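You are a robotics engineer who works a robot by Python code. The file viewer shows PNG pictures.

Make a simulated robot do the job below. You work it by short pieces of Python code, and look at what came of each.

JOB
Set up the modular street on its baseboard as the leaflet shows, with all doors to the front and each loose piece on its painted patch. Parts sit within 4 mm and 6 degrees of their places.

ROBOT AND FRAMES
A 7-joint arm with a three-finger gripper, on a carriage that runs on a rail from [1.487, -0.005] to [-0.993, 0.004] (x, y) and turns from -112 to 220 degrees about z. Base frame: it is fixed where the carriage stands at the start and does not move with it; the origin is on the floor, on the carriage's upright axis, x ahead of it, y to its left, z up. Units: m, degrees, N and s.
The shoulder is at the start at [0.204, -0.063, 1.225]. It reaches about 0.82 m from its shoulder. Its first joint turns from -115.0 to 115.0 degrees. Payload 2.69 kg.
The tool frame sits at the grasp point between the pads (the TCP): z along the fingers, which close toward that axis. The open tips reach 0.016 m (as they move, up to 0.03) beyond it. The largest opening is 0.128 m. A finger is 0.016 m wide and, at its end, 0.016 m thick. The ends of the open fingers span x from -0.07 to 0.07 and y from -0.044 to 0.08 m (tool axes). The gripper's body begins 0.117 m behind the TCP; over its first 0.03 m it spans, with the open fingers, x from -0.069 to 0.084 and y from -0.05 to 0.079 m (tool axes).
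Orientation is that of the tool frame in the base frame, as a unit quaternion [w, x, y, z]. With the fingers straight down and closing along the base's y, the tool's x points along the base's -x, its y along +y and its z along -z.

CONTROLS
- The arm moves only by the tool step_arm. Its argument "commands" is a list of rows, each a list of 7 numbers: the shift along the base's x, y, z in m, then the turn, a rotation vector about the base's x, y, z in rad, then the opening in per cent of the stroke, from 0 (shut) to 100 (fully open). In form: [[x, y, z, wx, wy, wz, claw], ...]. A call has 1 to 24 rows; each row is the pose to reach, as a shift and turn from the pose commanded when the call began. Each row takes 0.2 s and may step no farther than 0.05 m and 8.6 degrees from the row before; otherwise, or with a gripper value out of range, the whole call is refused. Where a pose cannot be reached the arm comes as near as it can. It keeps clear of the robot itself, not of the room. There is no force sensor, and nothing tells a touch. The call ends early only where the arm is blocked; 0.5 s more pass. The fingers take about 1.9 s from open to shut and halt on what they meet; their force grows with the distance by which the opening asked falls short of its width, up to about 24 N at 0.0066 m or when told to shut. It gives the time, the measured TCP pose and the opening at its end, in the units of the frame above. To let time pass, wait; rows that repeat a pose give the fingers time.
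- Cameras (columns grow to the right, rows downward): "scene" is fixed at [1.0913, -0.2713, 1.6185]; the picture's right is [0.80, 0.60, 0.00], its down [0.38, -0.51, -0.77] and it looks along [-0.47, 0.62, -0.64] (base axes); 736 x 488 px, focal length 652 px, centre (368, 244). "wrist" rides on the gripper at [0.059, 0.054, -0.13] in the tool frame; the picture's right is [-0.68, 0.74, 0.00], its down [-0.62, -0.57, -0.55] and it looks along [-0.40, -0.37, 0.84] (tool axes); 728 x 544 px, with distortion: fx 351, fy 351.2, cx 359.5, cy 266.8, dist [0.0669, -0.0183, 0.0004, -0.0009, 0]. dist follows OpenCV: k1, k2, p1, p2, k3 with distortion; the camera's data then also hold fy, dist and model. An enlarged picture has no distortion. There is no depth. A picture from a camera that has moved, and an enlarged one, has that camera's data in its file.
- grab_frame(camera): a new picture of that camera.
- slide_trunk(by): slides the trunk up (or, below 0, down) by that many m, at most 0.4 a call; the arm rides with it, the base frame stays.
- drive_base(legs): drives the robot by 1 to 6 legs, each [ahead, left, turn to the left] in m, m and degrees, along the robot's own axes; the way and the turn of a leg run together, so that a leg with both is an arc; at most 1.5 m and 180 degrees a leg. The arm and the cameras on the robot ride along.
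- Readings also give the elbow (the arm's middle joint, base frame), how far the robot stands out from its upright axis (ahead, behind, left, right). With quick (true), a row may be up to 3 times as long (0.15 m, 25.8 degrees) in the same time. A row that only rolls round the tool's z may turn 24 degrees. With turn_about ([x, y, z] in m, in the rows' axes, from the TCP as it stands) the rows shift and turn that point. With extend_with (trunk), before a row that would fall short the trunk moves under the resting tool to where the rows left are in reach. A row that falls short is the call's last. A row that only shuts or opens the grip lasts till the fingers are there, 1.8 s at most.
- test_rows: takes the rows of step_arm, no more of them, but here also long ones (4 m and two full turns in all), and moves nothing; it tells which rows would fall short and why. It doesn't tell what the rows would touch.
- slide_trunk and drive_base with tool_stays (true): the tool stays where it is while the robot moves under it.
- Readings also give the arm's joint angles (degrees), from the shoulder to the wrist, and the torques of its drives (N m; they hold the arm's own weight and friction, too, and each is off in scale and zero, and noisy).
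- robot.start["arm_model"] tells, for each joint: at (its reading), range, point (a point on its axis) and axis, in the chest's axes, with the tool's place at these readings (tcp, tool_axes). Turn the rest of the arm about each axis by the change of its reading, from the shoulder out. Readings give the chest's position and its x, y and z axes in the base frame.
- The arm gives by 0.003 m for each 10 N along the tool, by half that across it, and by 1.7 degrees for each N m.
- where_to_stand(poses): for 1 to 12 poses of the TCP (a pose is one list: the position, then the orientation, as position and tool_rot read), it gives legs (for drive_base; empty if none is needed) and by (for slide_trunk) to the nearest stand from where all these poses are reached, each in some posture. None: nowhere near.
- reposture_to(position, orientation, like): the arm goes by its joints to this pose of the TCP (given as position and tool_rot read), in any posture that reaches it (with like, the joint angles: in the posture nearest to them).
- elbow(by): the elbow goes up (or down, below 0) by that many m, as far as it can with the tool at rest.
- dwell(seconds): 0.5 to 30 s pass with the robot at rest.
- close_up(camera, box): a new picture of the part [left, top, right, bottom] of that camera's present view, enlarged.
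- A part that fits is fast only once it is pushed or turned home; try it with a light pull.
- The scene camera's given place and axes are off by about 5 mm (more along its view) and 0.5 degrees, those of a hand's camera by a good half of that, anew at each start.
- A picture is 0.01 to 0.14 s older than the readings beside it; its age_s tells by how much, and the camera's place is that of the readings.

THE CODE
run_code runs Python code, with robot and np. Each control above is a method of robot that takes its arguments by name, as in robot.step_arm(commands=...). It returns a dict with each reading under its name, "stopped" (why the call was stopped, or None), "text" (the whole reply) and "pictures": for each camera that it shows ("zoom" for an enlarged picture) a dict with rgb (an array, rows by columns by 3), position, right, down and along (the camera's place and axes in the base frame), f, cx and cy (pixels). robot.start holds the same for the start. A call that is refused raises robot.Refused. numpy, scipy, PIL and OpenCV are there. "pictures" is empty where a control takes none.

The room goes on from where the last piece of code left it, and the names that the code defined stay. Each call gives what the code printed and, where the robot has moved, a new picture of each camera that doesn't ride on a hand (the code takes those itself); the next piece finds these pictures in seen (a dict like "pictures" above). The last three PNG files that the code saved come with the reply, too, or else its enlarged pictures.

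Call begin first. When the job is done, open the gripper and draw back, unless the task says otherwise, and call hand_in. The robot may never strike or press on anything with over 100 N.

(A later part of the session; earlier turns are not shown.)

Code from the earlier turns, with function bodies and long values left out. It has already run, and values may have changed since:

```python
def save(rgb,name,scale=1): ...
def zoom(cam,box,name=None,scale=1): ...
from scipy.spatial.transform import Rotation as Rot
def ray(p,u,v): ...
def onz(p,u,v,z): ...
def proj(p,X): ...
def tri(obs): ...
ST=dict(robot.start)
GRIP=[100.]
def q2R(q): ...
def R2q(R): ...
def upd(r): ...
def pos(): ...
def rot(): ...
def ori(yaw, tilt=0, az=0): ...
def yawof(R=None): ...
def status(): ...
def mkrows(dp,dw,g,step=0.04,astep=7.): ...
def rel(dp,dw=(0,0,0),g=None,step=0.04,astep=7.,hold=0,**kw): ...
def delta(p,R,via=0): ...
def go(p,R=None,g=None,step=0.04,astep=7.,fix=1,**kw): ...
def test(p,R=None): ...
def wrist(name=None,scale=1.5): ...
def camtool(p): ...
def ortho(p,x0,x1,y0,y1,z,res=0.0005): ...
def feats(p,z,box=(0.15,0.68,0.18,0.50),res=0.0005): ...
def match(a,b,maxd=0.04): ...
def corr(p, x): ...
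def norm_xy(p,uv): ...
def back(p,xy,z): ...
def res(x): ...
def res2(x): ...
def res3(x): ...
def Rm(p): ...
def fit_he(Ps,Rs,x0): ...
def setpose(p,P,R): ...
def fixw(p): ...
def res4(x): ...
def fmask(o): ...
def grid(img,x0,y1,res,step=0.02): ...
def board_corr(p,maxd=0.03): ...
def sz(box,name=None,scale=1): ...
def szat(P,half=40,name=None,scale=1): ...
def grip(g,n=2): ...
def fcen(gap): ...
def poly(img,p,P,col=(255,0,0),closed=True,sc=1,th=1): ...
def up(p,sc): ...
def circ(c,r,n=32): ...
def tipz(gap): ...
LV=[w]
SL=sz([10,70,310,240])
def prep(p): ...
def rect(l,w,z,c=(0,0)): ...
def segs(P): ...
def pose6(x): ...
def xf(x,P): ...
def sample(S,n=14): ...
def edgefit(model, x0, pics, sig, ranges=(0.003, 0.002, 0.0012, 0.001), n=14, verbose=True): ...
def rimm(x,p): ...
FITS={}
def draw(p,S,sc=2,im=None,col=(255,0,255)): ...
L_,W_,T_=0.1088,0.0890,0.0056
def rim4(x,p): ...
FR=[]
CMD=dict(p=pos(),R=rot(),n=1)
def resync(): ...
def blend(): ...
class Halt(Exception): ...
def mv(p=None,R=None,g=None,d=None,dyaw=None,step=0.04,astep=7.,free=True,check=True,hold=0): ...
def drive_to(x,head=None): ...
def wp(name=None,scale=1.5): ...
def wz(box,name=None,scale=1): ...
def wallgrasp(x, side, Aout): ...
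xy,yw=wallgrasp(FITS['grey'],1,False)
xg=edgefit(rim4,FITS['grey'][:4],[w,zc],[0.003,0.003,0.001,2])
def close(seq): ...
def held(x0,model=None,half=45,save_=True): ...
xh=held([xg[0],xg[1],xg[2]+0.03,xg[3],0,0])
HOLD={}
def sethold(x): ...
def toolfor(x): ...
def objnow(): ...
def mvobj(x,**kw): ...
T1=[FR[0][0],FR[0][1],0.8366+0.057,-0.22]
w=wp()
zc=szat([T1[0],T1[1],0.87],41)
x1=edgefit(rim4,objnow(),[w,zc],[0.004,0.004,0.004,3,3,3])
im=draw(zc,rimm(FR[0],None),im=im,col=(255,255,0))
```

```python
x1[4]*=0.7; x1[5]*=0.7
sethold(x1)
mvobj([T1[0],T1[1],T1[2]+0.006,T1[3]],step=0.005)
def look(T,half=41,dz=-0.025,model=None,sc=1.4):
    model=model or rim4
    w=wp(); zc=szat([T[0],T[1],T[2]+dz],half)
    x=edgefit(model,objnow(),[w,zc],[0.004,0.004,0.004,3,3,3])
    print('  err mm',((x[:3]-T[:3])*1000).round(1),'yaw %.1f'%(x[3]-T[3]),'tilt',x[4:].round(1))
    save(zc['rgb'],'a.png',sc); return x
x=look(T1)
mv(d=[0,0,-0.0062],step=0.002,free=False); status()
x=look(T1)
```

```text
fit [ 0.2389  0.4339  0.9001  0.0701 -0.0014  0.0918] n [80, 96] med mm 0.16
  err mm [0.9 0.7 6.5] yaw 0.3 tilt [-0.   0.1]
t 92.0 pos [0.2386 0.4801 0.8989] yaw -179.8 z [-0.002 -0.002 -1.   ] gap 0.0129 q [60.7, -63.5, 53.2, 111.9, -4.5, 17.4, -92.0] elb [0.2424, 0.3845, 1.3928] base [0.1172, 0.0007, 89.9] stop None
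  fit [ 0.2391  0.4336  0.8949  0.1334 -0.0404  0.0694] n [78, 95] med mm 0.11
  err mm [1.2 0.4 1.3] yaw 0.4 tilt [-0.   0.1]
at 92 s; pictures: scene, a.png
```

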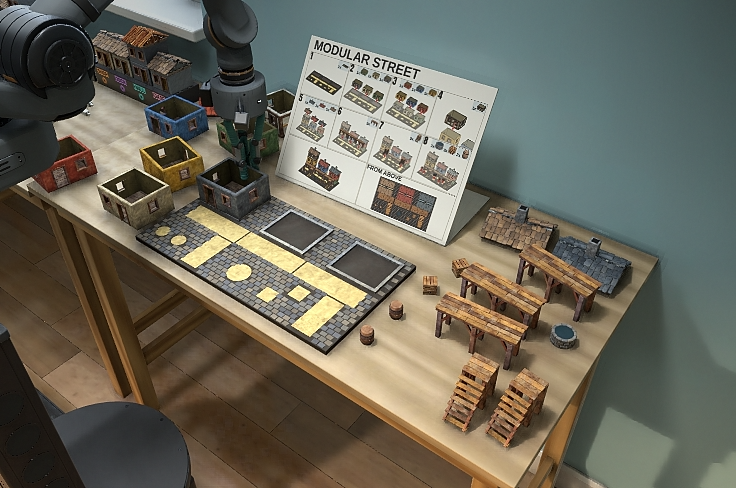

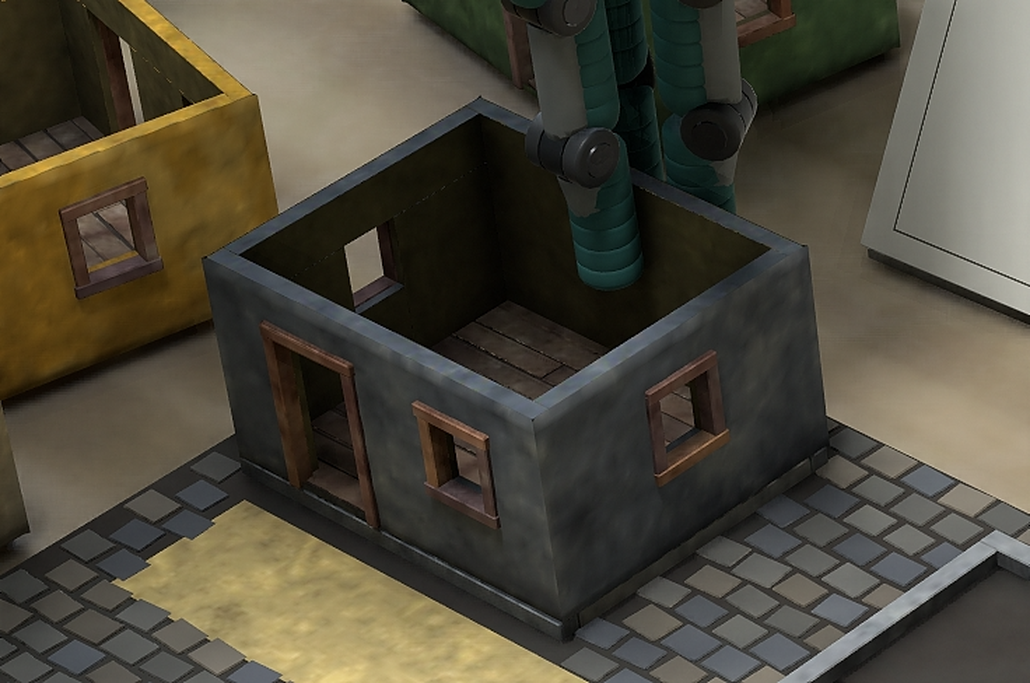

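```python
mv(d=[-0.0008,-0.0002,-0.0005],step=0.002,free=False)
close([11,14,22])
mv(d=[0,0,0.05],step=0.012)
def rest(T,model=None,half=41,dz=-0.025,sc=1.4,extra=[]):
    model=model or rim4
    w=wp(); zc=szat([T[0],T[1],T[2]+dz],half)
    x=edgefit(model,list(T)+[0,0],[w,zc]+extra,[0.004,0.004,0.004,3,3,3])
    print('  err mm',((x[:3]-T[:3])*1000).round(1),'yaw %.1f'%(x[3]-T[3]),'tilt',x[4:].round(1))
    save(zc['rgb'],'a.png',sc); return x
PL={}
PL['grey']=rest(T1)
```

```text
gaps [0.0137, 0.0176, 0.0276]
  fit [ 0.2379  0.433   0.8943  0.1484 -0.2041  0.1393] n [89, 107] med mm 0.21
  err mm [-0.1 -0.2  0.7] yaw 0.4 tilt [-0.2  0.1]
at 96 s; pictures: scene, a.png
```

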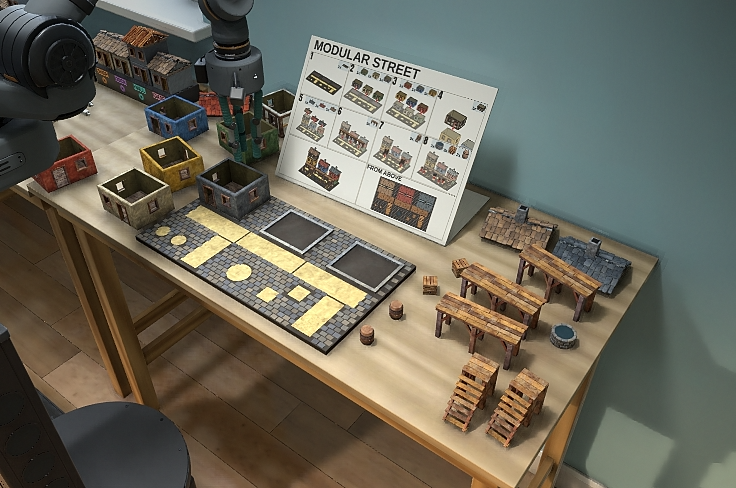

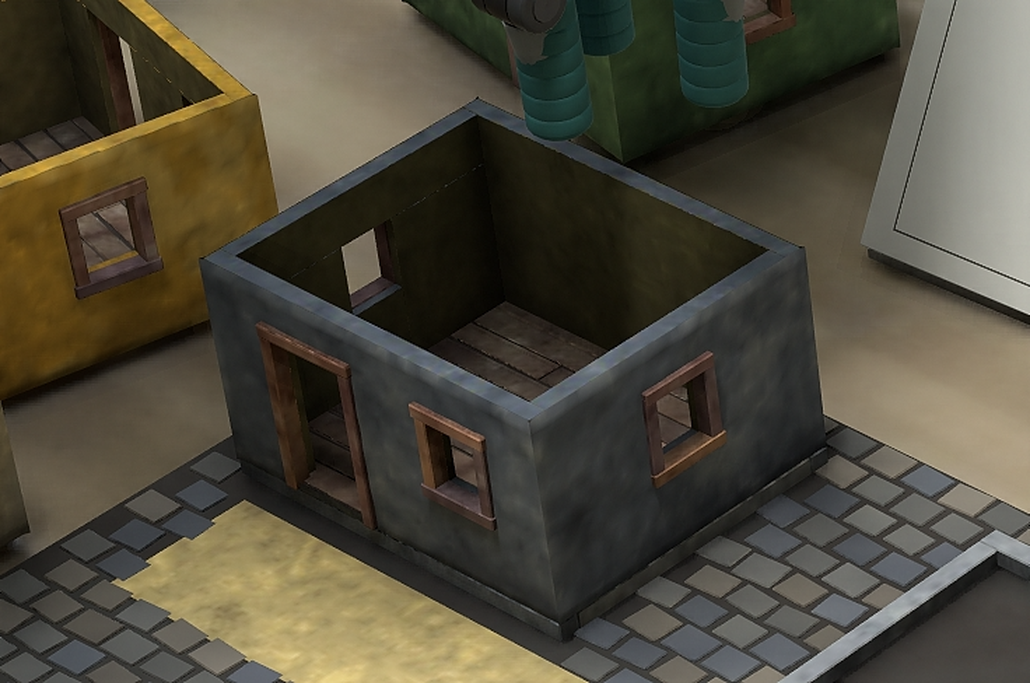

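```python
def nearyaw(y,ref): return (y-ref+180)%360-180+ref
def pick_storey(name,side,Aout,yawref=None):
    x=FITS[name][:4].copy(); x[2]=0.8818
    xy,yw=wallgrasp(x,side,Aout)
    mv([xy[0],xy[1],max(CMD['p'][2],0.98)],ori(yw),g=25)
    mv([xy[0],xy[1],0.93],ori(yw)); status()
    w=wp(); zc=szat([x[0],x[1],0.86],41)
    xg=edgefit(rim4,x,[w,zc],[0.003,0.003,0.0005,2])
    if np.linalg.norm(xg[:2]-x[:2])>0.003: raise Halt('moved')
    xg=0.5*(xg+x); xy,yw=wallgrasp(xg,side,Aout)
    mv([xy[0],xy[1],0.886],ori(yw),step=0.012)
    close([14,10,7,3])
    if not 0.011<ST['finger_gap']<0.017: raise Halt('gap')
    mv(d=[0,0,0.03],step=0.008); status()
    xh=held([xg[0],xg[1],0.8818+0.03,xg[3],0,0]); xh[4:]*=0.7; sethold(xh)
mv(d=[0,0,0.06])
drive_to(0.34)
pick_storey('cream',1,False)
```

```text
t 98.2 pos [0.4641 0.4773 1.0067] yaw -180.0 z [-0.002  0.    -1.   ] gap 0.0276 q [58.5, -60.9, 33.9, 115.6, -9.0, 35.5, -97.2] elb [0.4685, 0.3292, 1.4714] base [0.3385, -0.003, 89.7] stop None
t 101.7 pos [0.096  0.3493 0.9293] yaw 178.4 z [-0.0001 -0.004  -1.    ] gap 0.0318 q [20.8, -85.6, 45.2, 116.6, -5.1, 21.2, -29.6] elb [0.1911, 0.3042, 1.4216] base [0.3386, -0.003, 89.7] stop None
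  fit [ 0.0961  0.3047  0.8815 -1.511 ] n [89, 51] med mm 0.22
gaps [0.0177, 0.0137, 0.0133, 0.0133]
t 106.4 pos [0.0955 0.3493 0.9169] yaw 178.4 z [-0.0001 -0.004  -1.    ] gap 0.0127 q [20.7, -85.3, 47.4, 116.4, -4.4, 18.9, -29.2] elb [0.1866, 0.3059, 1.4096] base [0.3386, -0.003, 89.7] stop None
  fit [ 0.0956  0.3041  0.9119 -1.5856  0.5439  0.3317] n [82, 34] med mm 0.19
at 106 s; pictures: scene, a.png
```

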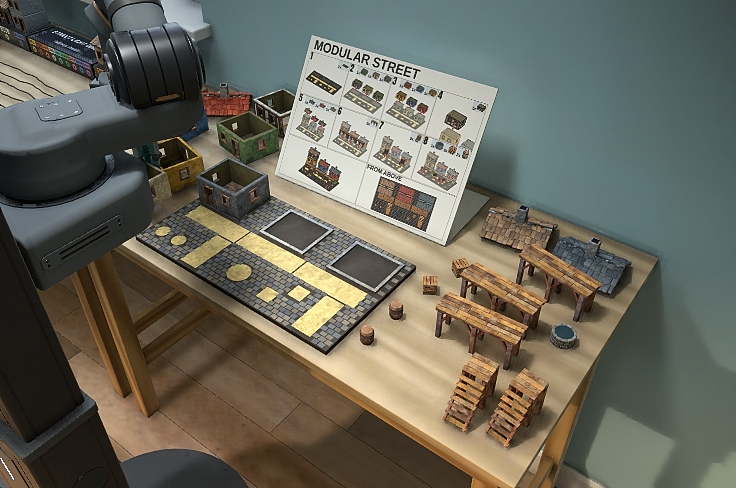

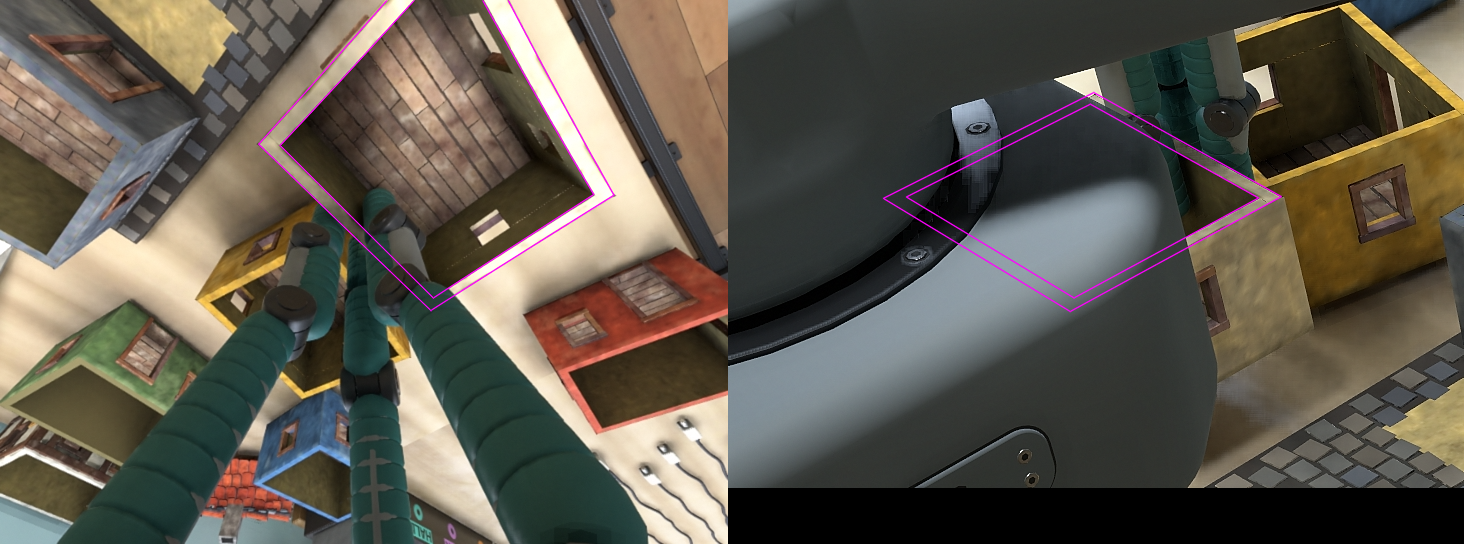

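```python
H_=0.0577
def approach(T,model=None,half=41,dz=-0.025,h1=0.015,h2=0.006):
    mvobj([T[0],T[1],T[2]+h1,T[3]],step=0.015)
    x=look(T,half,dz,model); o=np.array(objnow()); x=o+np.array([0.8,0.8,0.8,0.7,0.5,0.5])*(x-o); sethold(x)
    mvobj([T[0],T[1],T[2]+h2,T[3]],step=0.005)
    x=look(T,half,dz,model); o=np.array(objnow()); x=o+np.array([0.6,0.6,0.6,0.5,0.3,0.3])*(x-o); sethold(x)
    mvobj([T[0],T[1],T[2]+h2-0.001,T[3]],step=0.005,free=False)
    mvobj([T[0],T[1],T[2]-0.0003,T[3]],step=0.002,free=False); status()
    return look(T,half,dz,model)
mv(d=[0,0,0.075],step=0.02)
T2=np.array([FR[1][0],FR[1][1],0.8366+H_,-0.22])
mvobj([0.2,0.42,0.985,T2[3]],step=0.025)
mvobj([T2[0],T2[1],0.985,T2[3]],step=0.025); status()
x=approach(T2)
```

```text
t 111.8 pos [0.4029 0.4776 0.9901] yaw 179.4 z [ 0.006 -0.006 -1.   ] gap 0.0127 q [50.1, -61.1, 34.2, 118.8, -8.7, 31.7, -86.5] elb [0.4269, 0.3473, 1.4602] base [0.3387, -0.003, 89.7] stop None
  fit [ 0.4029  0.4335  0.9085 -0.4365 -0.2145 -0.3115] n [83, 100] med mm 0.21
  err mm [-0.2  0.9 14.2] yaw -0.2 tilt [-0.2 -0.3]
  fit [ 0.4037  0.4334  0.9008  0.0885 -0.0697 -0.3405] n [84, 100] med mm 0.16
  err mm [0.6 0.8 6.5] yaw 0.3 tilt [-0.1 -0.3]
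t 115.7 pos [0.4033 0.4785 0.8993] yaw 179.9 z [-0.002 -0.004 -1.   ] gap 0.0127 q [51.2, -62.1, 50.6, 117.1, -3.0, 14.5, -83.9] elb [0.4216, 0.3982, 1.3998] base [0.3386, -0.003, 89.7] stop None
  fit [ 0.4046  0.4325  0.8952 -0.1274 -0.0493  0.0711] n [85, 98] med mm 0.18
  err mm [ 1.6 -0.1  0.9] yaw 0.1 tilt [-0.   0.1]
at 116 s; pictures: scene, a.png
```

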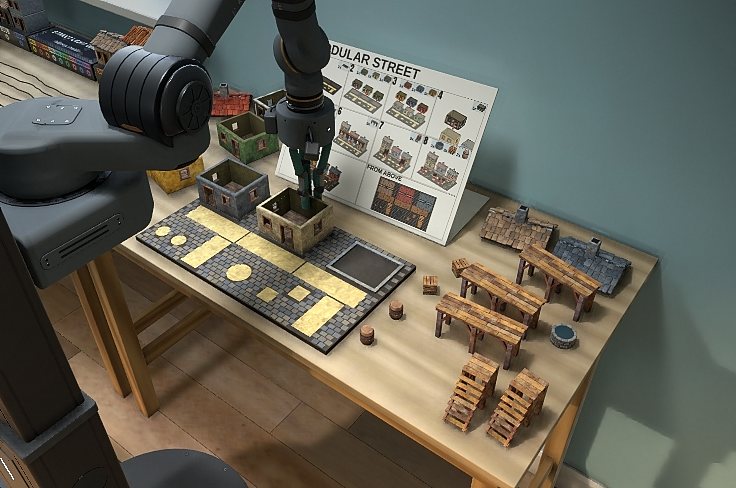

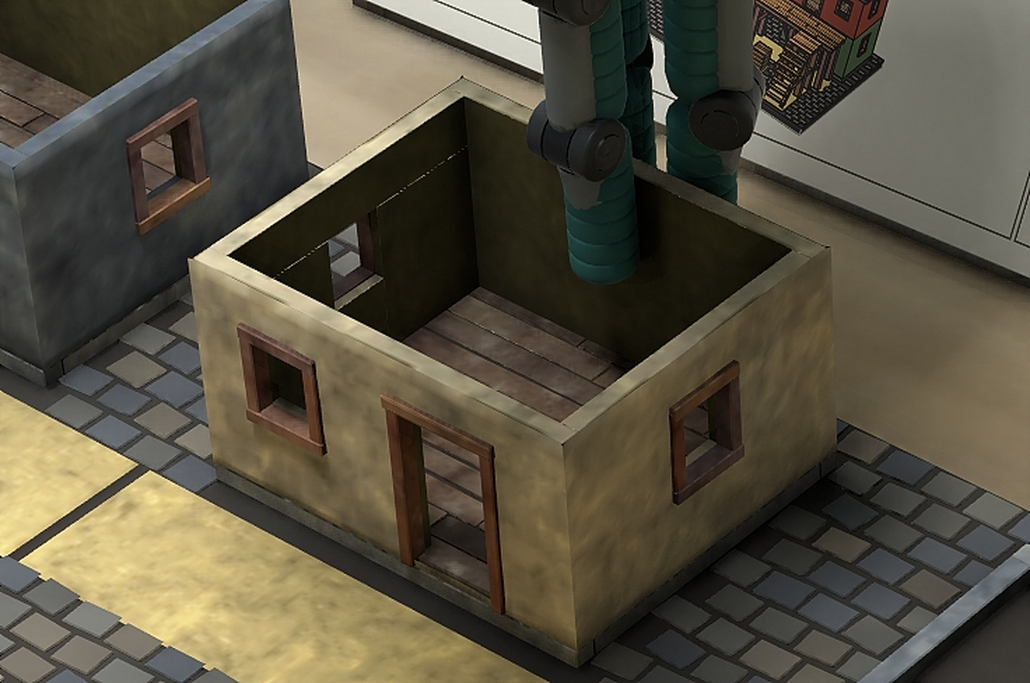

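```python
def release(T,x,name,seq=(11,14,22),up_=0.05,model=None,**kw):
    e=np.array(T[:3])-x[:3]; e[2]=np.clip(e[2],-0.001,0)
    if np.abs(e[:2]).max()>0.003: raise Halt('large error')
    mv(d=e*[0.7,0.7,0.6],step=0.002,free=False)
    close(seq); mv(d=[0,0,up_],step=0.012)
    PL[name]=rest(T,model,**kw)
release(T2,x,'cream')
import shutil; shutil.copy('a.png','b.png')
mv(d=[0,0,0.05]); mv([0.15,0.48,1.0])
drive_to(0.2)
pick_storey('green',1,False)
```

```text
gaps [0.0135, 0.0177, 0.0278]
  fit [ 0.4024  0.4322  0.8945 -0.1982 -0.167  -0.0349] n [88, 109] med mm 0.20
  err mm [-0.7 -0.4  0.2] yaw 0.0 tilt [-0.2 -0. ]
t 124.3 pos [0.0117 0.4827 0.9986] yaw 179.7 z [-0.002 -0.006 -1.   ] gap 0.0278 q [22.3, -64.8, 38.8, 104.4, -10.9, 43.0, -58.9] elb [0.1217, 0.3573, 1.4455] base [0.2022, 0.0001, 89.7] stop None
t 126.5 pos [0.1123 0.65   0.93  ] yaw 168.6 z [ 0.0022  0.0018 -1.    ] gap 0.0313 q [17.7, -35.5, 61.9, 72.3, -14.4, 53.3, -75.0] elb [0.1652, 0.4648, 1.348] base [0.202, 0.0001, 89.7] stop None
  fit [  0.1038   0.606    0.8816 -11.3406] n [86, 104] med mm 0.21
gaps [0.0178, 0.0137, 0.013, 0.013]
t 131.3 pos [0.1123 0.649  0.9168] yaw 168.6 z [ 0.0022  0.0018 -1.    ] gap 0.0126 q [17.4, -35.1, 63.6, 72.2, -13.8, 51.4, -74.6] elb [0.1674, 0.4684, 1.3396] base [0.202, 0.0001, 89.7] stop None
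  fit [  0.1046   0.6049   0.9123 -11.3494   0.4239   0.0602] n [80, 96] med mm 0.11
at 131 s; pictures: scene, b.png, a.png
```

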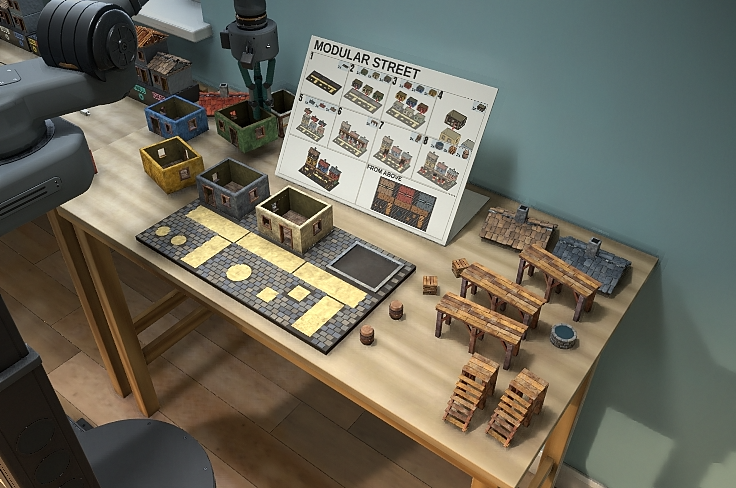

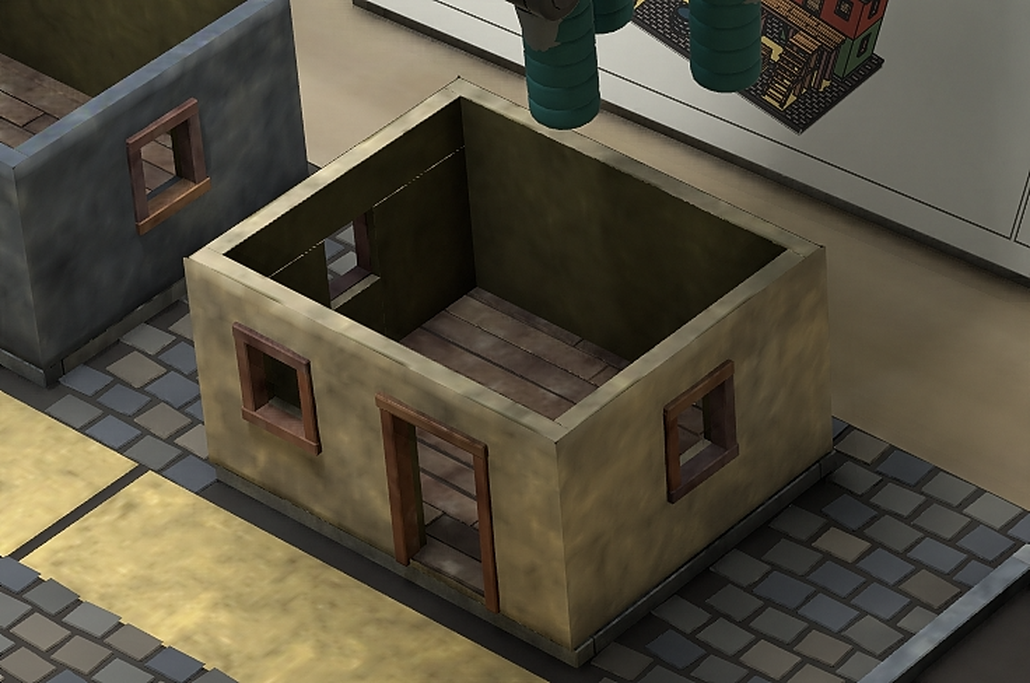

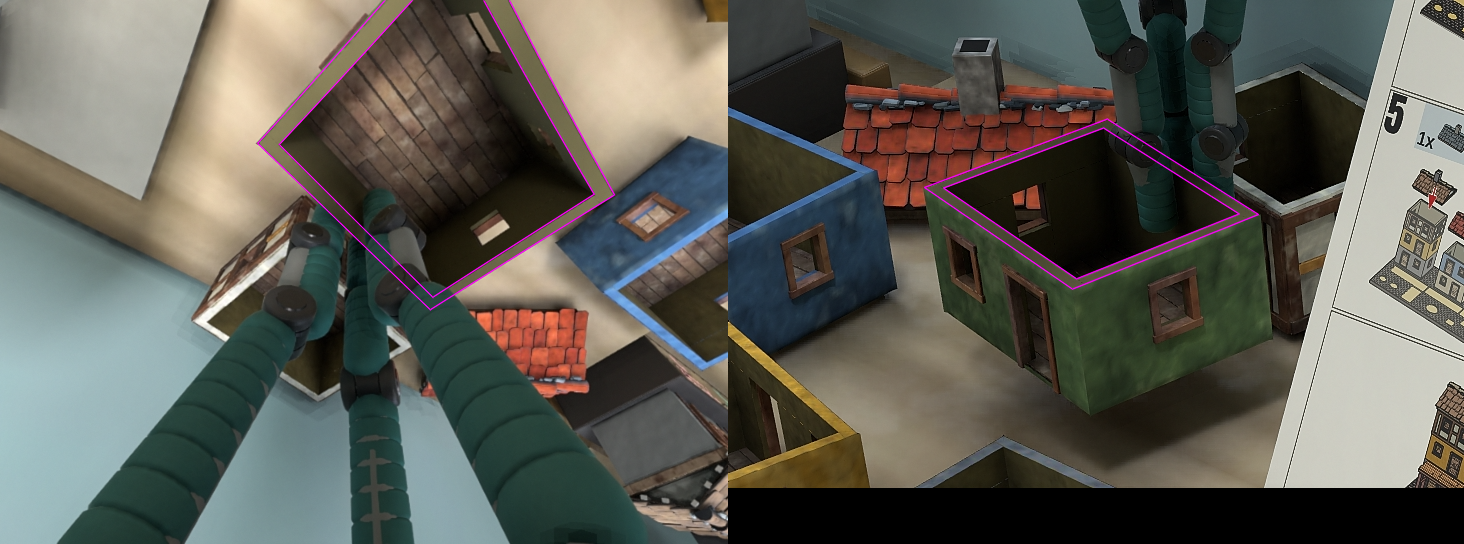

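```python
mv(d=[0,0,0.075],step=0.02)
T3=np.array([FR[2][0],FR[2][1],0.8366+H_,-0.22])
mvobj([0.10,0.43,0.985,T3[3]],step=0.025)
mvobj([T3[0],T3[1],0.985,T3[3]],step=0.025); status()
x=approach(T3)
```

```text
t 138.6 pos [0.5667 0.4774 0.9893] yaw 179.7 z [ 0.002 -0.002 -1.   ] gap 0.0126 q [62.2, -29.4, 46.0, 91.9, -13.1, 49.1, -135.5] elb [0.4666, 0.3239, 1.4202] base [0.202, 0.0001, 89.7] stop None
  fit [ 0.5682  0.4326  0.9089 -0.3791  0.1364 -0.0441] n [77, 100] med mm 0.13
  err mm [-0.   0.6 14.6] yaw -0.2 tilt [ 0.1 -0. ]
  fit [ 0.5682  0.4322  0.8999 -0.347   0.189  -0.0257] n [80, 102] med mm 0.15
  err mm [-0.   0.2  5.6] yaw -0.1 tilt [ 0.2 -0. ]
t 142.1 pos [0.5663 0.4786 0.8987] yaw 179.7 z [ 0.002 -0.004 -1.   ] gap 0.0126 q [64.2, -32.1, 59.0, 89.6, -9.8, 36.5, -131.1] elb [0.485, 0.3509, 1.3596] base [0.202, 0.0001, 89.7] stop None
  fit [ 0.5675  0.4326  0.8941 -0.2679  0.1355  0.1702] n [78, 102] med mm 0.15
  err mm [-0.7  0.6 -0.2] yaw -0.0 tilt [0.1 0.2]
at 142 s; pictures: scene, a.png
```

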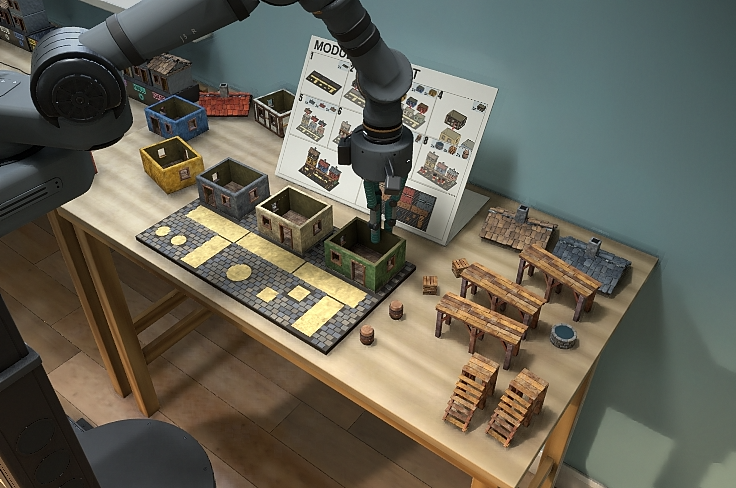

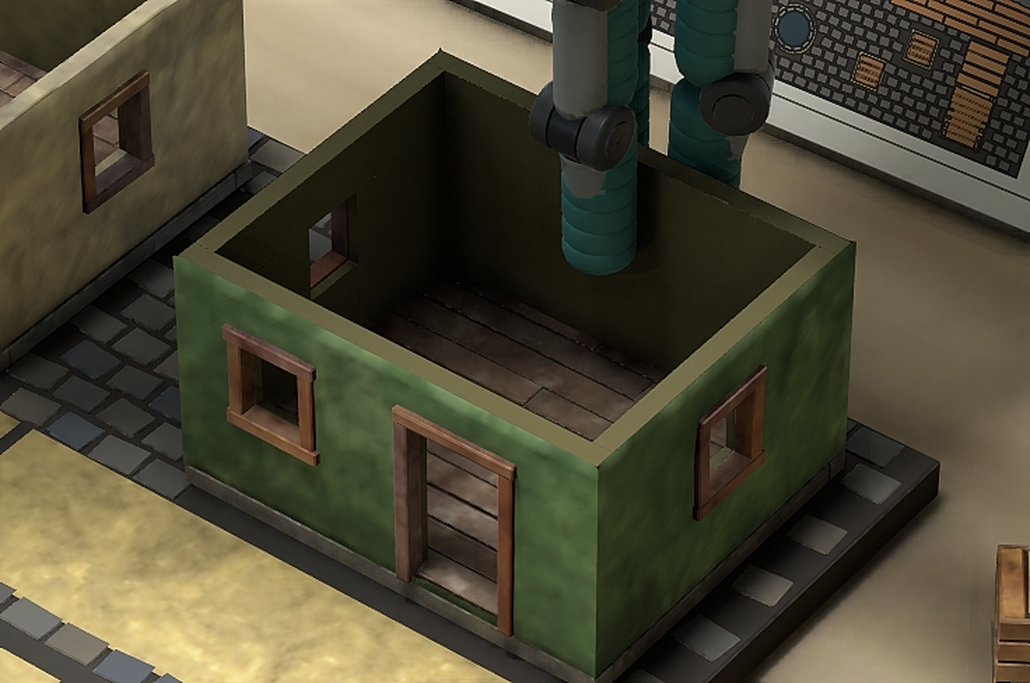

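```python
release(T3,x,'green'); shutil.copy('a.png','b.png')
mv(d=[0,0,0.05]); mv([0.1,0.46,1.0])
drive_to(0.12)
xy,yw=wallgrasp(FITS['red'],1,False); print(xy,yw)
mv([xy[0],xy[1],0.98],ori(yw),g=25); status()
w=wp(); zc=szat([-0.13,0.285,0.86],41)
xr=edgefit(rim4,list(FITS['red'][:4])+[0,0],[w,zc,SL,LV[4],LV[5]],[0.003,0.003,0.003,2,2,2],ranges=(0.004,0.003,0.002,0.001,0.001))
save(np.hstack([draw(w,rim4(xr,w),1),np.pad(draw(SL,rim4(xr,zc),1),((0,56),(0,0),(0,0)))]),'a.png')
```

```text
gaps [0.014, 0.0181, 0.0279]
  fit [ 0.5682  0.4314  0.895  -0.1968 -0.0651  0.0426] n [88, 110] med mm 0.14
  err mm [-0.1 -0.6  0.7] yaw 0.0 tilt [-0.1  0. ]
t 151.3 pos [0.0188 0.4603 1.0004] yaw 179.8 z [-0.    -0.004 -1.   ] gap 0.0279 q [31.2, -65.9, 32.2, 119.3, -8.3, 33.4, -64.1] elb [0.1007, 0.3439, 1.4677] base [0.1192, -0.001, 89.9] stop None
[-0.1745  0.2909] -98.35759506189291
t 154.1 pos [-0.1737  0.2905  0.9803] yaw -98.4 z [ 0.0019  0.0069 -1.    ] gap 0.0323 q [7.2, -84.5, 35.4, 120.0, -8.1, 28.6, -101.3] elb [-0.0505, 0.2585, 1.4579] base [0.1187, -0.001, 89.9] stop None
  fit [-0.1294  0.2841  0.8839 80.9238 -0.3489 -2.0074] n [34, 50, 100, 74, 88] med mm 0.24
at 154 s; pictures: scene, b.png, a.png
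```

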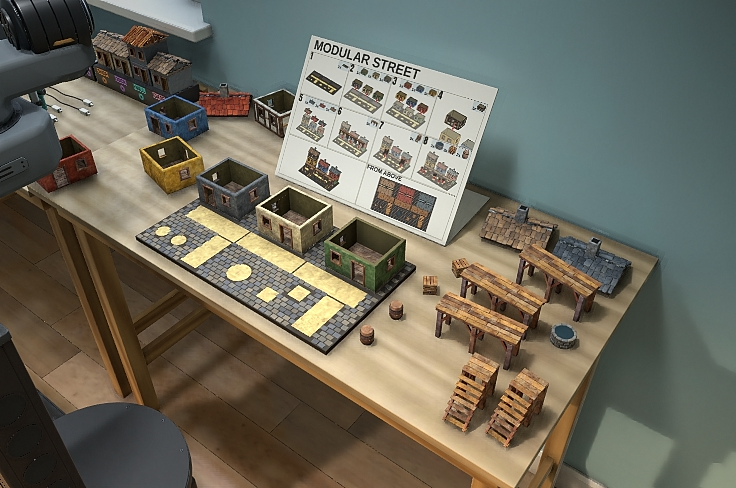

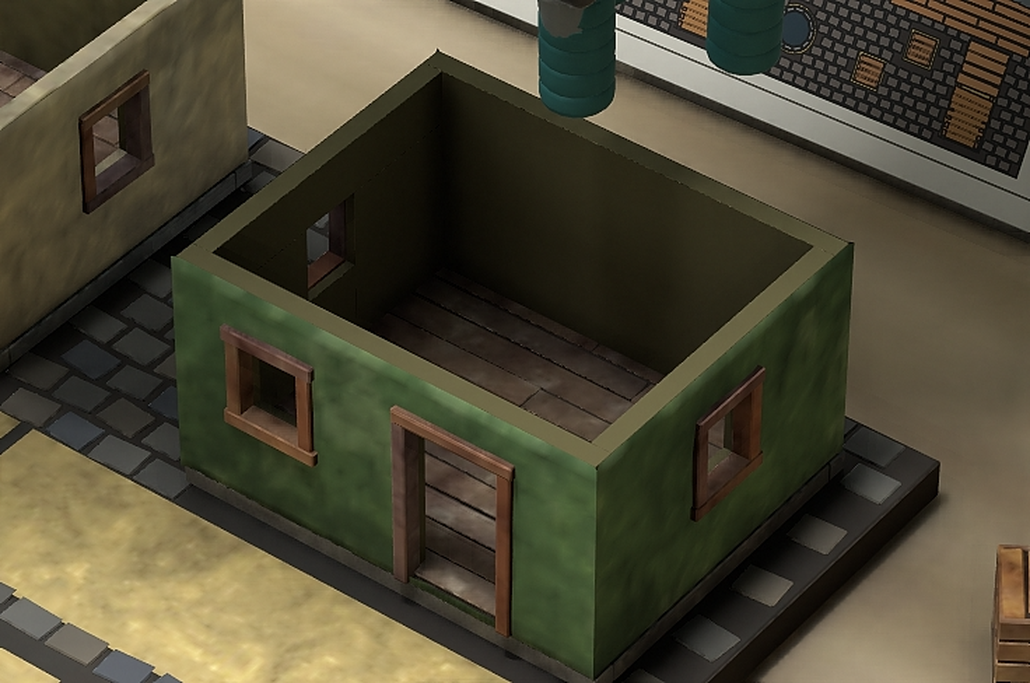

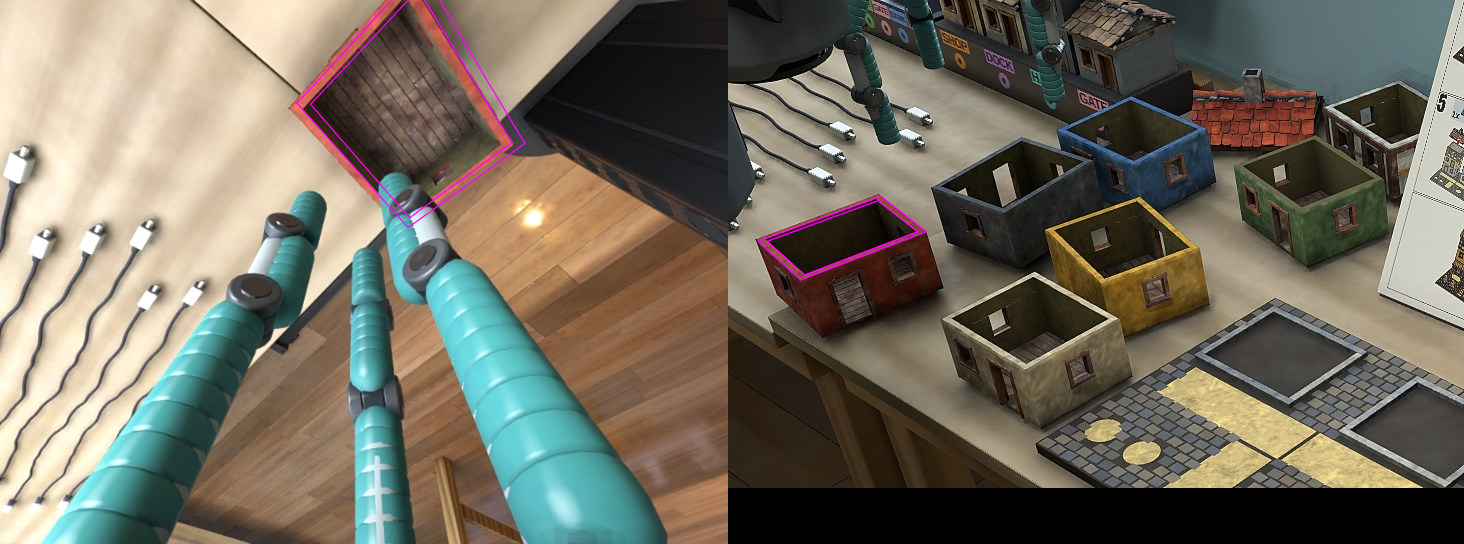

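```python
xr=edgefit(rim4,[-0.134,0.286,0.8818,81,0,0],[w,SL,LV[4],LV[5]],[0.003,0.003,0.001,2,0.5,0.5],ranges=(0.003,0.002,0.001,0.001))
save(np.hstack([draw(w,rim4(xr,w),1),draw(LV[4],rim4(xr,zc),1)]),'a.png')
```

```text
fit [-0.1351  0.2867  0.881  81.3453 -0.1972 -1.363 ] n [93, 98, 109, 58] med mm 0.29
at 154 s; pictures: a.png
```

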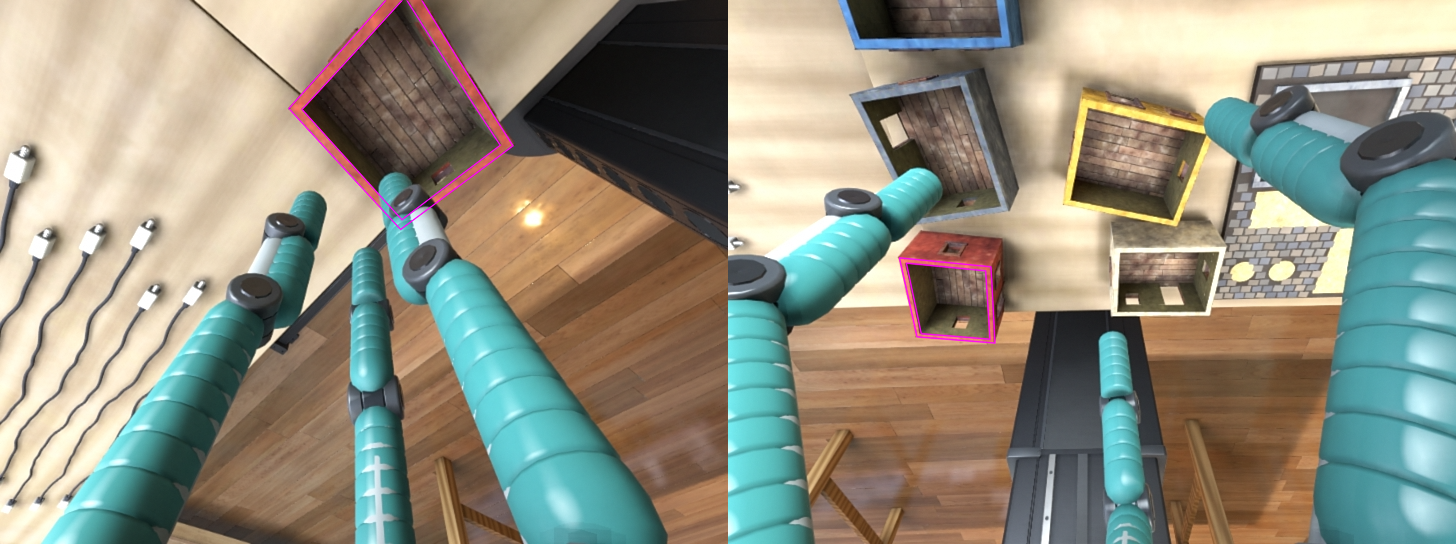

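```python
FITS['red'][:4]=[-0.1349,0.2867,0.8815,81.3]
pick_storey('red',1,False)
```

```text
t 155.7 pos [-0.18    0.2924  0.9302] yaw -98.6 z [-0.0006 -0.0085 -1.    ] gap 0.0323 q [7.6, -83.8, 45.2, 117.3, -3.6, 20.3, -102.2] elb [-0.0789, 0.2717, 1.42] base [0.1188, -0.001, 89.9] stop None
  fit [-0.1351  0.2853  0.8826 81.2755] n [89, 51] med mm 0.22
gaps [0.0179, 0.0137, 0.0131, 0.0128]
t 161.0 pos [-0.1791  0.293   0.9151] yaw -98.4 z [ 0.0056 -0.0004 -1.    ] gap 0.0128 q [8.6, -85.3, 47.8, 116.0, -4.5, 19.1, -100.1] elb [-0.0842, 0.2722, 1.4083] base [0.1188, -0.001, 89.9] stop None
  fit [-0.1345  0.2848  0.9113 81.5786 -0.2837 -0.0463] n [79, 48] med mm 0.09
at 161 s; pictures: scene, a.png
```

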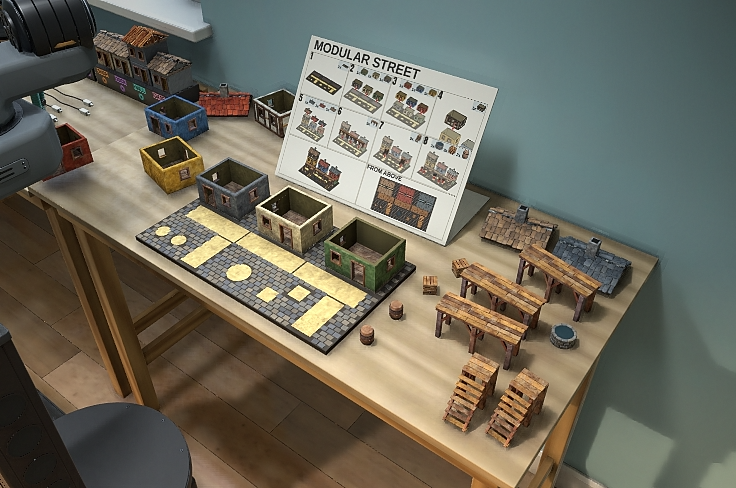

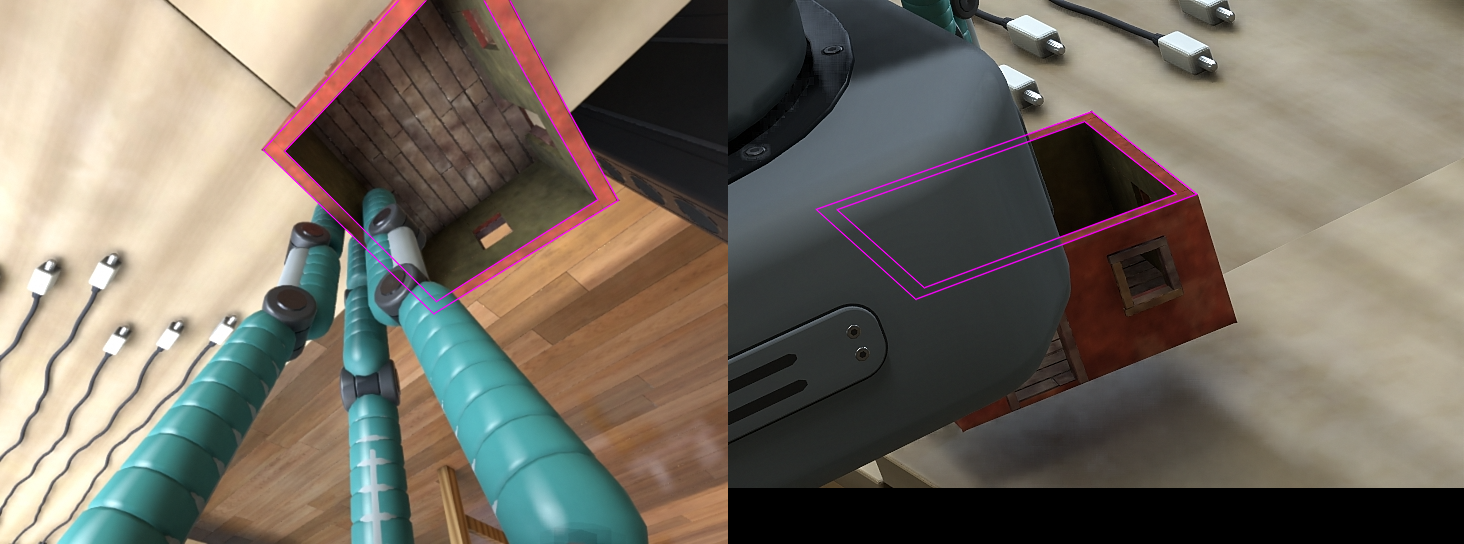

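```python
mv(d=[0,0,0.075],step=0.02)
def above(name,T): 
    x=PL[name]; return np.array([0.5*(x[0]+T[0]),0.5*(x[1]+T[1]),T[2]+H_,-0.2])
T3b=above('green',T3); T3b[2]=0.8946+H_
mvobj([-0.05,0.42,0.99,0],step=0.025,astep=6)
drive_to(0.24)
mvobj([T3b[0],T3b[1],0.99,T3b[3]],step=0.025); status()
x=approach(T3b)
```

```text
t 167.5 pos [0.0722 0.4665 0.9944] yaw 179.8 z [ 0.  0. -1.] gap 0.0128 q [21.2, -62.6, 35.4, 113.5, -9.3, 36.1, -57.9] elb [0.1712, 0.3519, 1.4574] base [0.2396, -0.0014, 89.9] stop None
t 172.0 pos [0.5708 0.4756 0.9945] yaw 179.2 z [ 0.004  0.002 -1.   ] gap 0.0128 q [60.3, -31.3, 41.3, 99.9, -11.7, 44.7, -130.2] elb [0.4845, 0.325, 1.4356] base [0.2398, -0.0014, 89.9] stop None
  fit [ 0.5681  0.4324  0.9673 -0.4108  0.4641 -0.4738] n [81, 100] med mm 0.16
  err mm [-0.1  0.7 15. ] yaw -0.2 tilt [ 0.5 -0.5]
  fit [ 0.569   0.4322  0.9597 -0.2979  0.1321  0.0074] n [76, 103] med mm 0.14
  err mm [0.8 0.5 7.4] yaw -0.1 tilt [0.1 0. ]
t 174.8 pos [0.5694 0.4779 0.9563] yaw 179.9 z [-0.002 -0.002 -1.   ] gap 0.0128 q [60.2, -31.4, 47.0, 99.7, -10.0, 38.9, -129.0] elb [0.4947, 0.3405, 1.4121] base [0.2398, -0.0014, 89.9] stop None
  fit [ 0.5674  0.4323  0.9527 -0.2211  0.2447  0.0732] n [81, 101] med mm 0.15
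  err mm [-0.8  0.5  0.4] yaw -0.0 tilt [0.2 0.1]
at 175 s; pictures: scene, a.png
```

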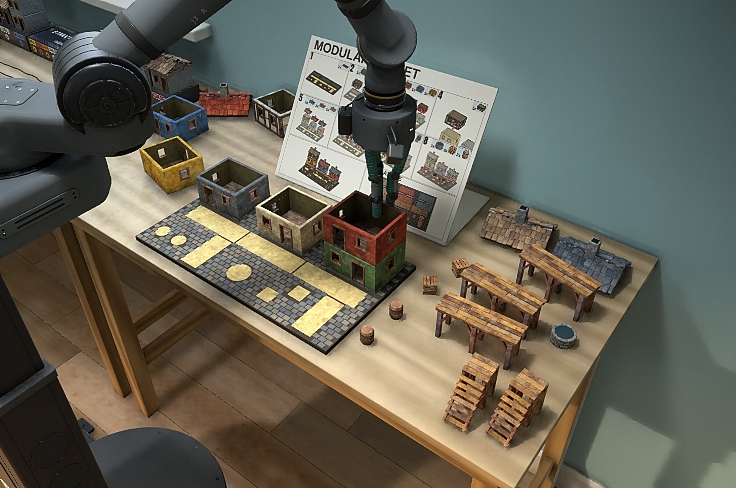

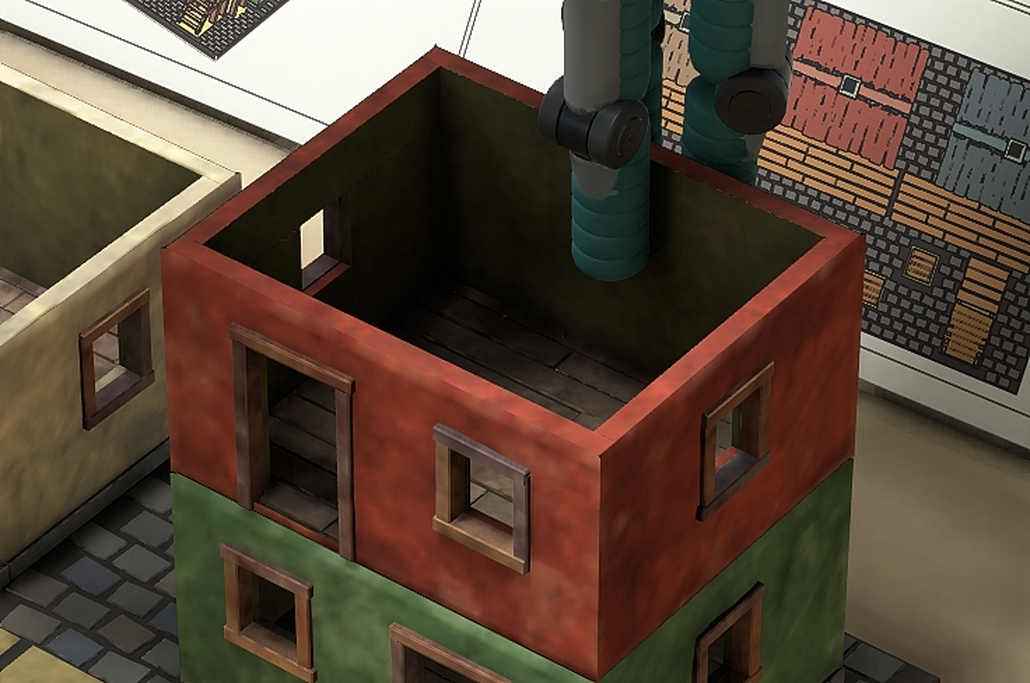

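```python
release(T3b,x,'red'); shutil.copy('a.png','b.png')
mv(d=[0,0,0.02]); mv([0.1,0.46,1.02])
drive_to(0.10)
pick_storey('blue',1,False)
```

```text
gaps [0.0137, 0.0176, 0.0277]
  fit [ 0.5681  0.4313  0.9529 -0.2843 -0.1223 -0.0212] n [91, 108] med mm 0.10
  err mm [-0.1 -0.4  0.6] yaw -0.1 tilt [-0.1 -0. ]
t 184.4 pos [-0.0411  0.4606  1.0219] yaw 179.8 z [-0.    -0.006 -1.   ] gap 0.0277 q [20.8, -58.9, 28.4, 118.7, -9.3, 38.3, -62.3] elb [0.0563, 0.338, 1.4757] base [0.1036, -0.0037, 89.4] stop None
t 187.5 pos [-0.0842  0.6075  0.9298] yaw 179.8 z [-0.    -0.002 -1.   ] gap 0.0317 q [8.3, -36.7, 59.0, 79.1, -12.6, 48.8, -74.6] elb [0.0029, 0.4474, 1.3621] base [0.1031, -0.0037, 89.4] stop None
  fit [-0.0859  0.5625  0.8817 -0.3982] n [88, 103] med mm 0.15
gaps [0.0178, 0.0135, 0.0133, 0.0133]
t 192.6 pos [-0.0835  0.6085  0.9167] yaw 179.8 z [-0.    -0.002 -1.   ] gap 0.0128 q [8.0, -36.3, 60.9, 78.7, -12.1, 47.0, -74.2] elb [0.0012, 0.4525, 1.3548] base [0.1031, -0.0037, 89.4] stop None
  fit [-0.0871  0.5627  0.9116 -0.2709  0.1972  0.0655] n [76, 90] med mm 0.16
at 193 s; pictures: scene, b.png, a.png
```

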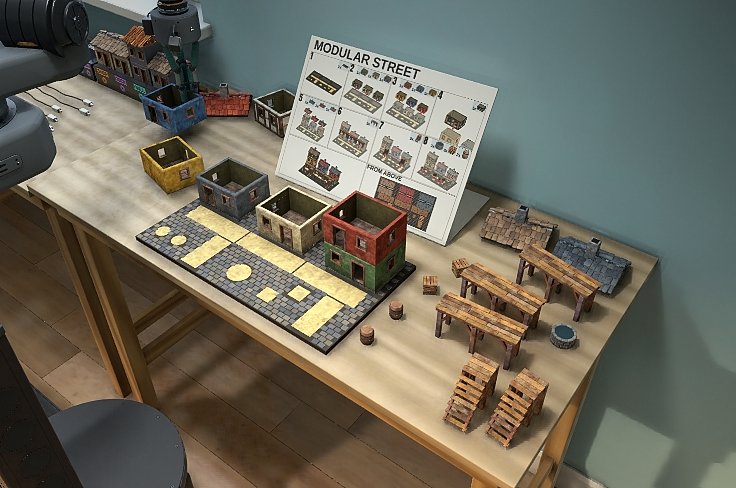

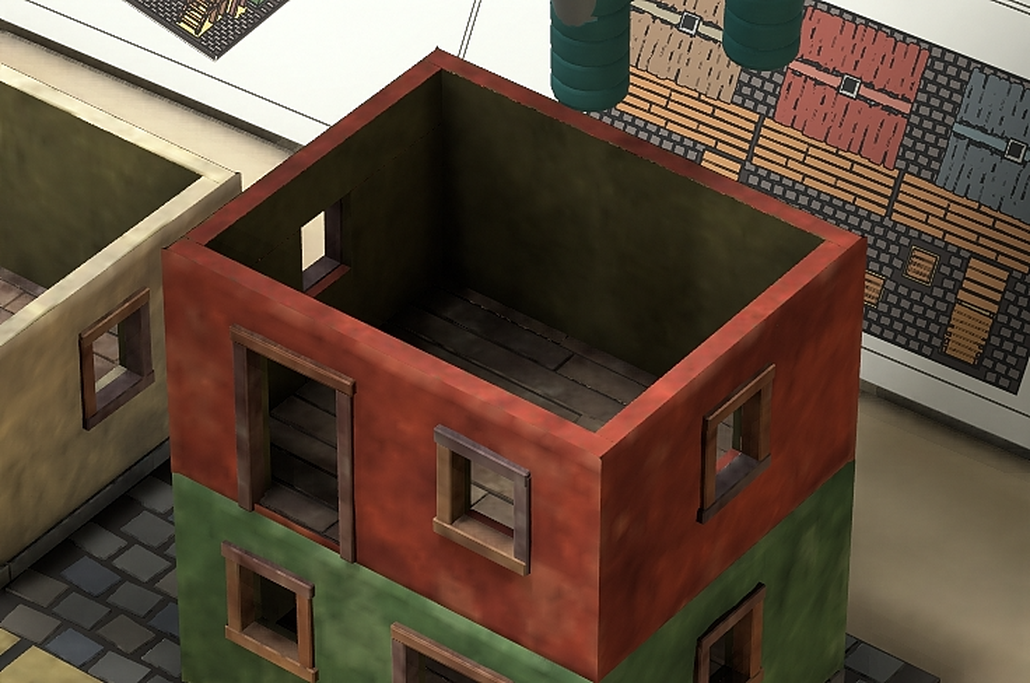

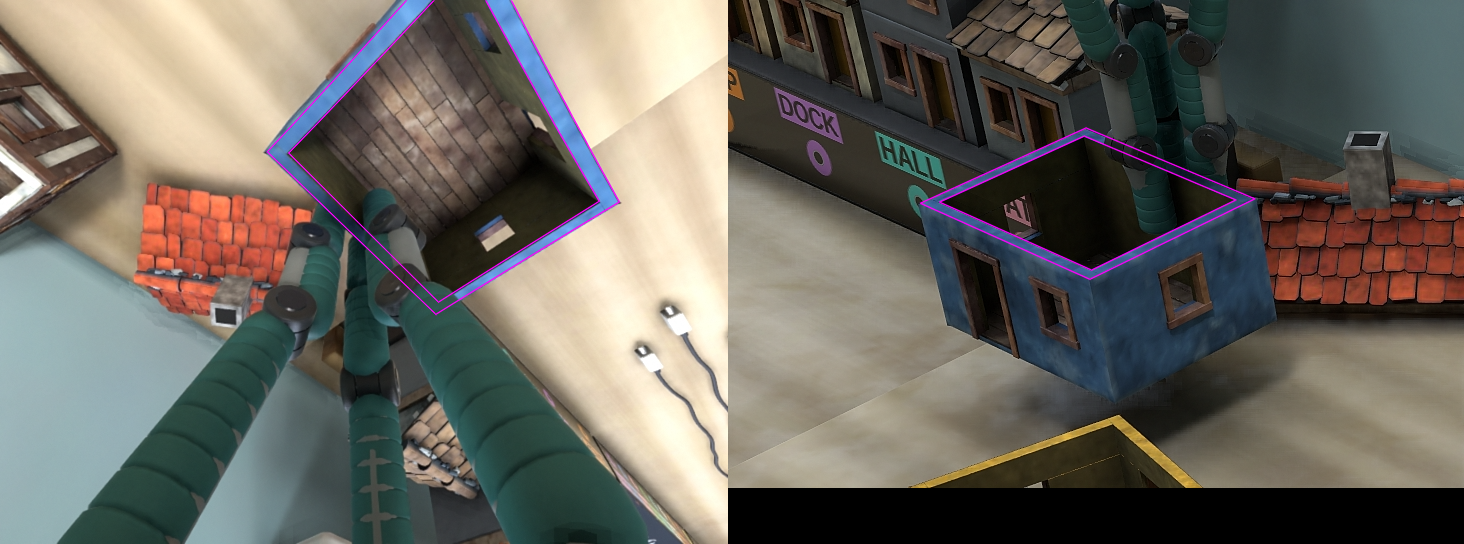

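```python
mv(d=[0,0,0.078],step=0.02)
H_=0.058
T2b=above('cream',T2); T2b[2]=0.8946+H_
mvobj([0.0,0.44,0.99,0],step=0.025,astep=6)
mvobj([T2b[0],T2b[1],0.99,T2b[3]],step=0.025); status()
x=approach(T2b)
```

```text
t 199.6 pos [0.4056 0.4771 0.9934] yaw 179.7 z [ 0.002 -0.    -1.   ] gap 0.0128 q [57.3, -30.6, 39.1, 104.6, -11.1, 42.1, -127.5] elb [0.3282, 0.3289, 1.441] base [0.1031, -0.0037, 89.4] stop None
  fit [ 0.402   0.4333  0.9676 -0.2963  0.4018 -0.1887] n [79, 103] med mm 0.11
  err mm [-0.7  0.9 15. ] yaw -0.1 tilt [ 0.4 -0.2]
  fit [ 0.4039  0.4311  0.9604 -0.2482 -0.1213  0.1246] n [79, 101] med mm 0.10
  err mm [ 1.2 -1.3  7.8] yaw -0.0 tilt [-0.1  0.1]
t 202.9 pos [0.405  0.4786 0.9564] yaw 179.7 z [-0.002 -0.004 -1.   ] gap 0.0128 q [57.1, -30.6, 44.9, 104.4, -9.4, 36.1, -125.7] elb [0.3385, 0.3471, 1.4184] base [0.1031, -0.0037, 89.4] stop None
  fit [ 0.4018  0.4327  0.9529 -0.2201 -0.1558  0.0608] n [81, 102] med mm 0.10
  err mm [-0.9  0.3  0.3] yaw -0.0 tilt [-0.2  0.1]
at 203 s; pictures: scene, a.png
```

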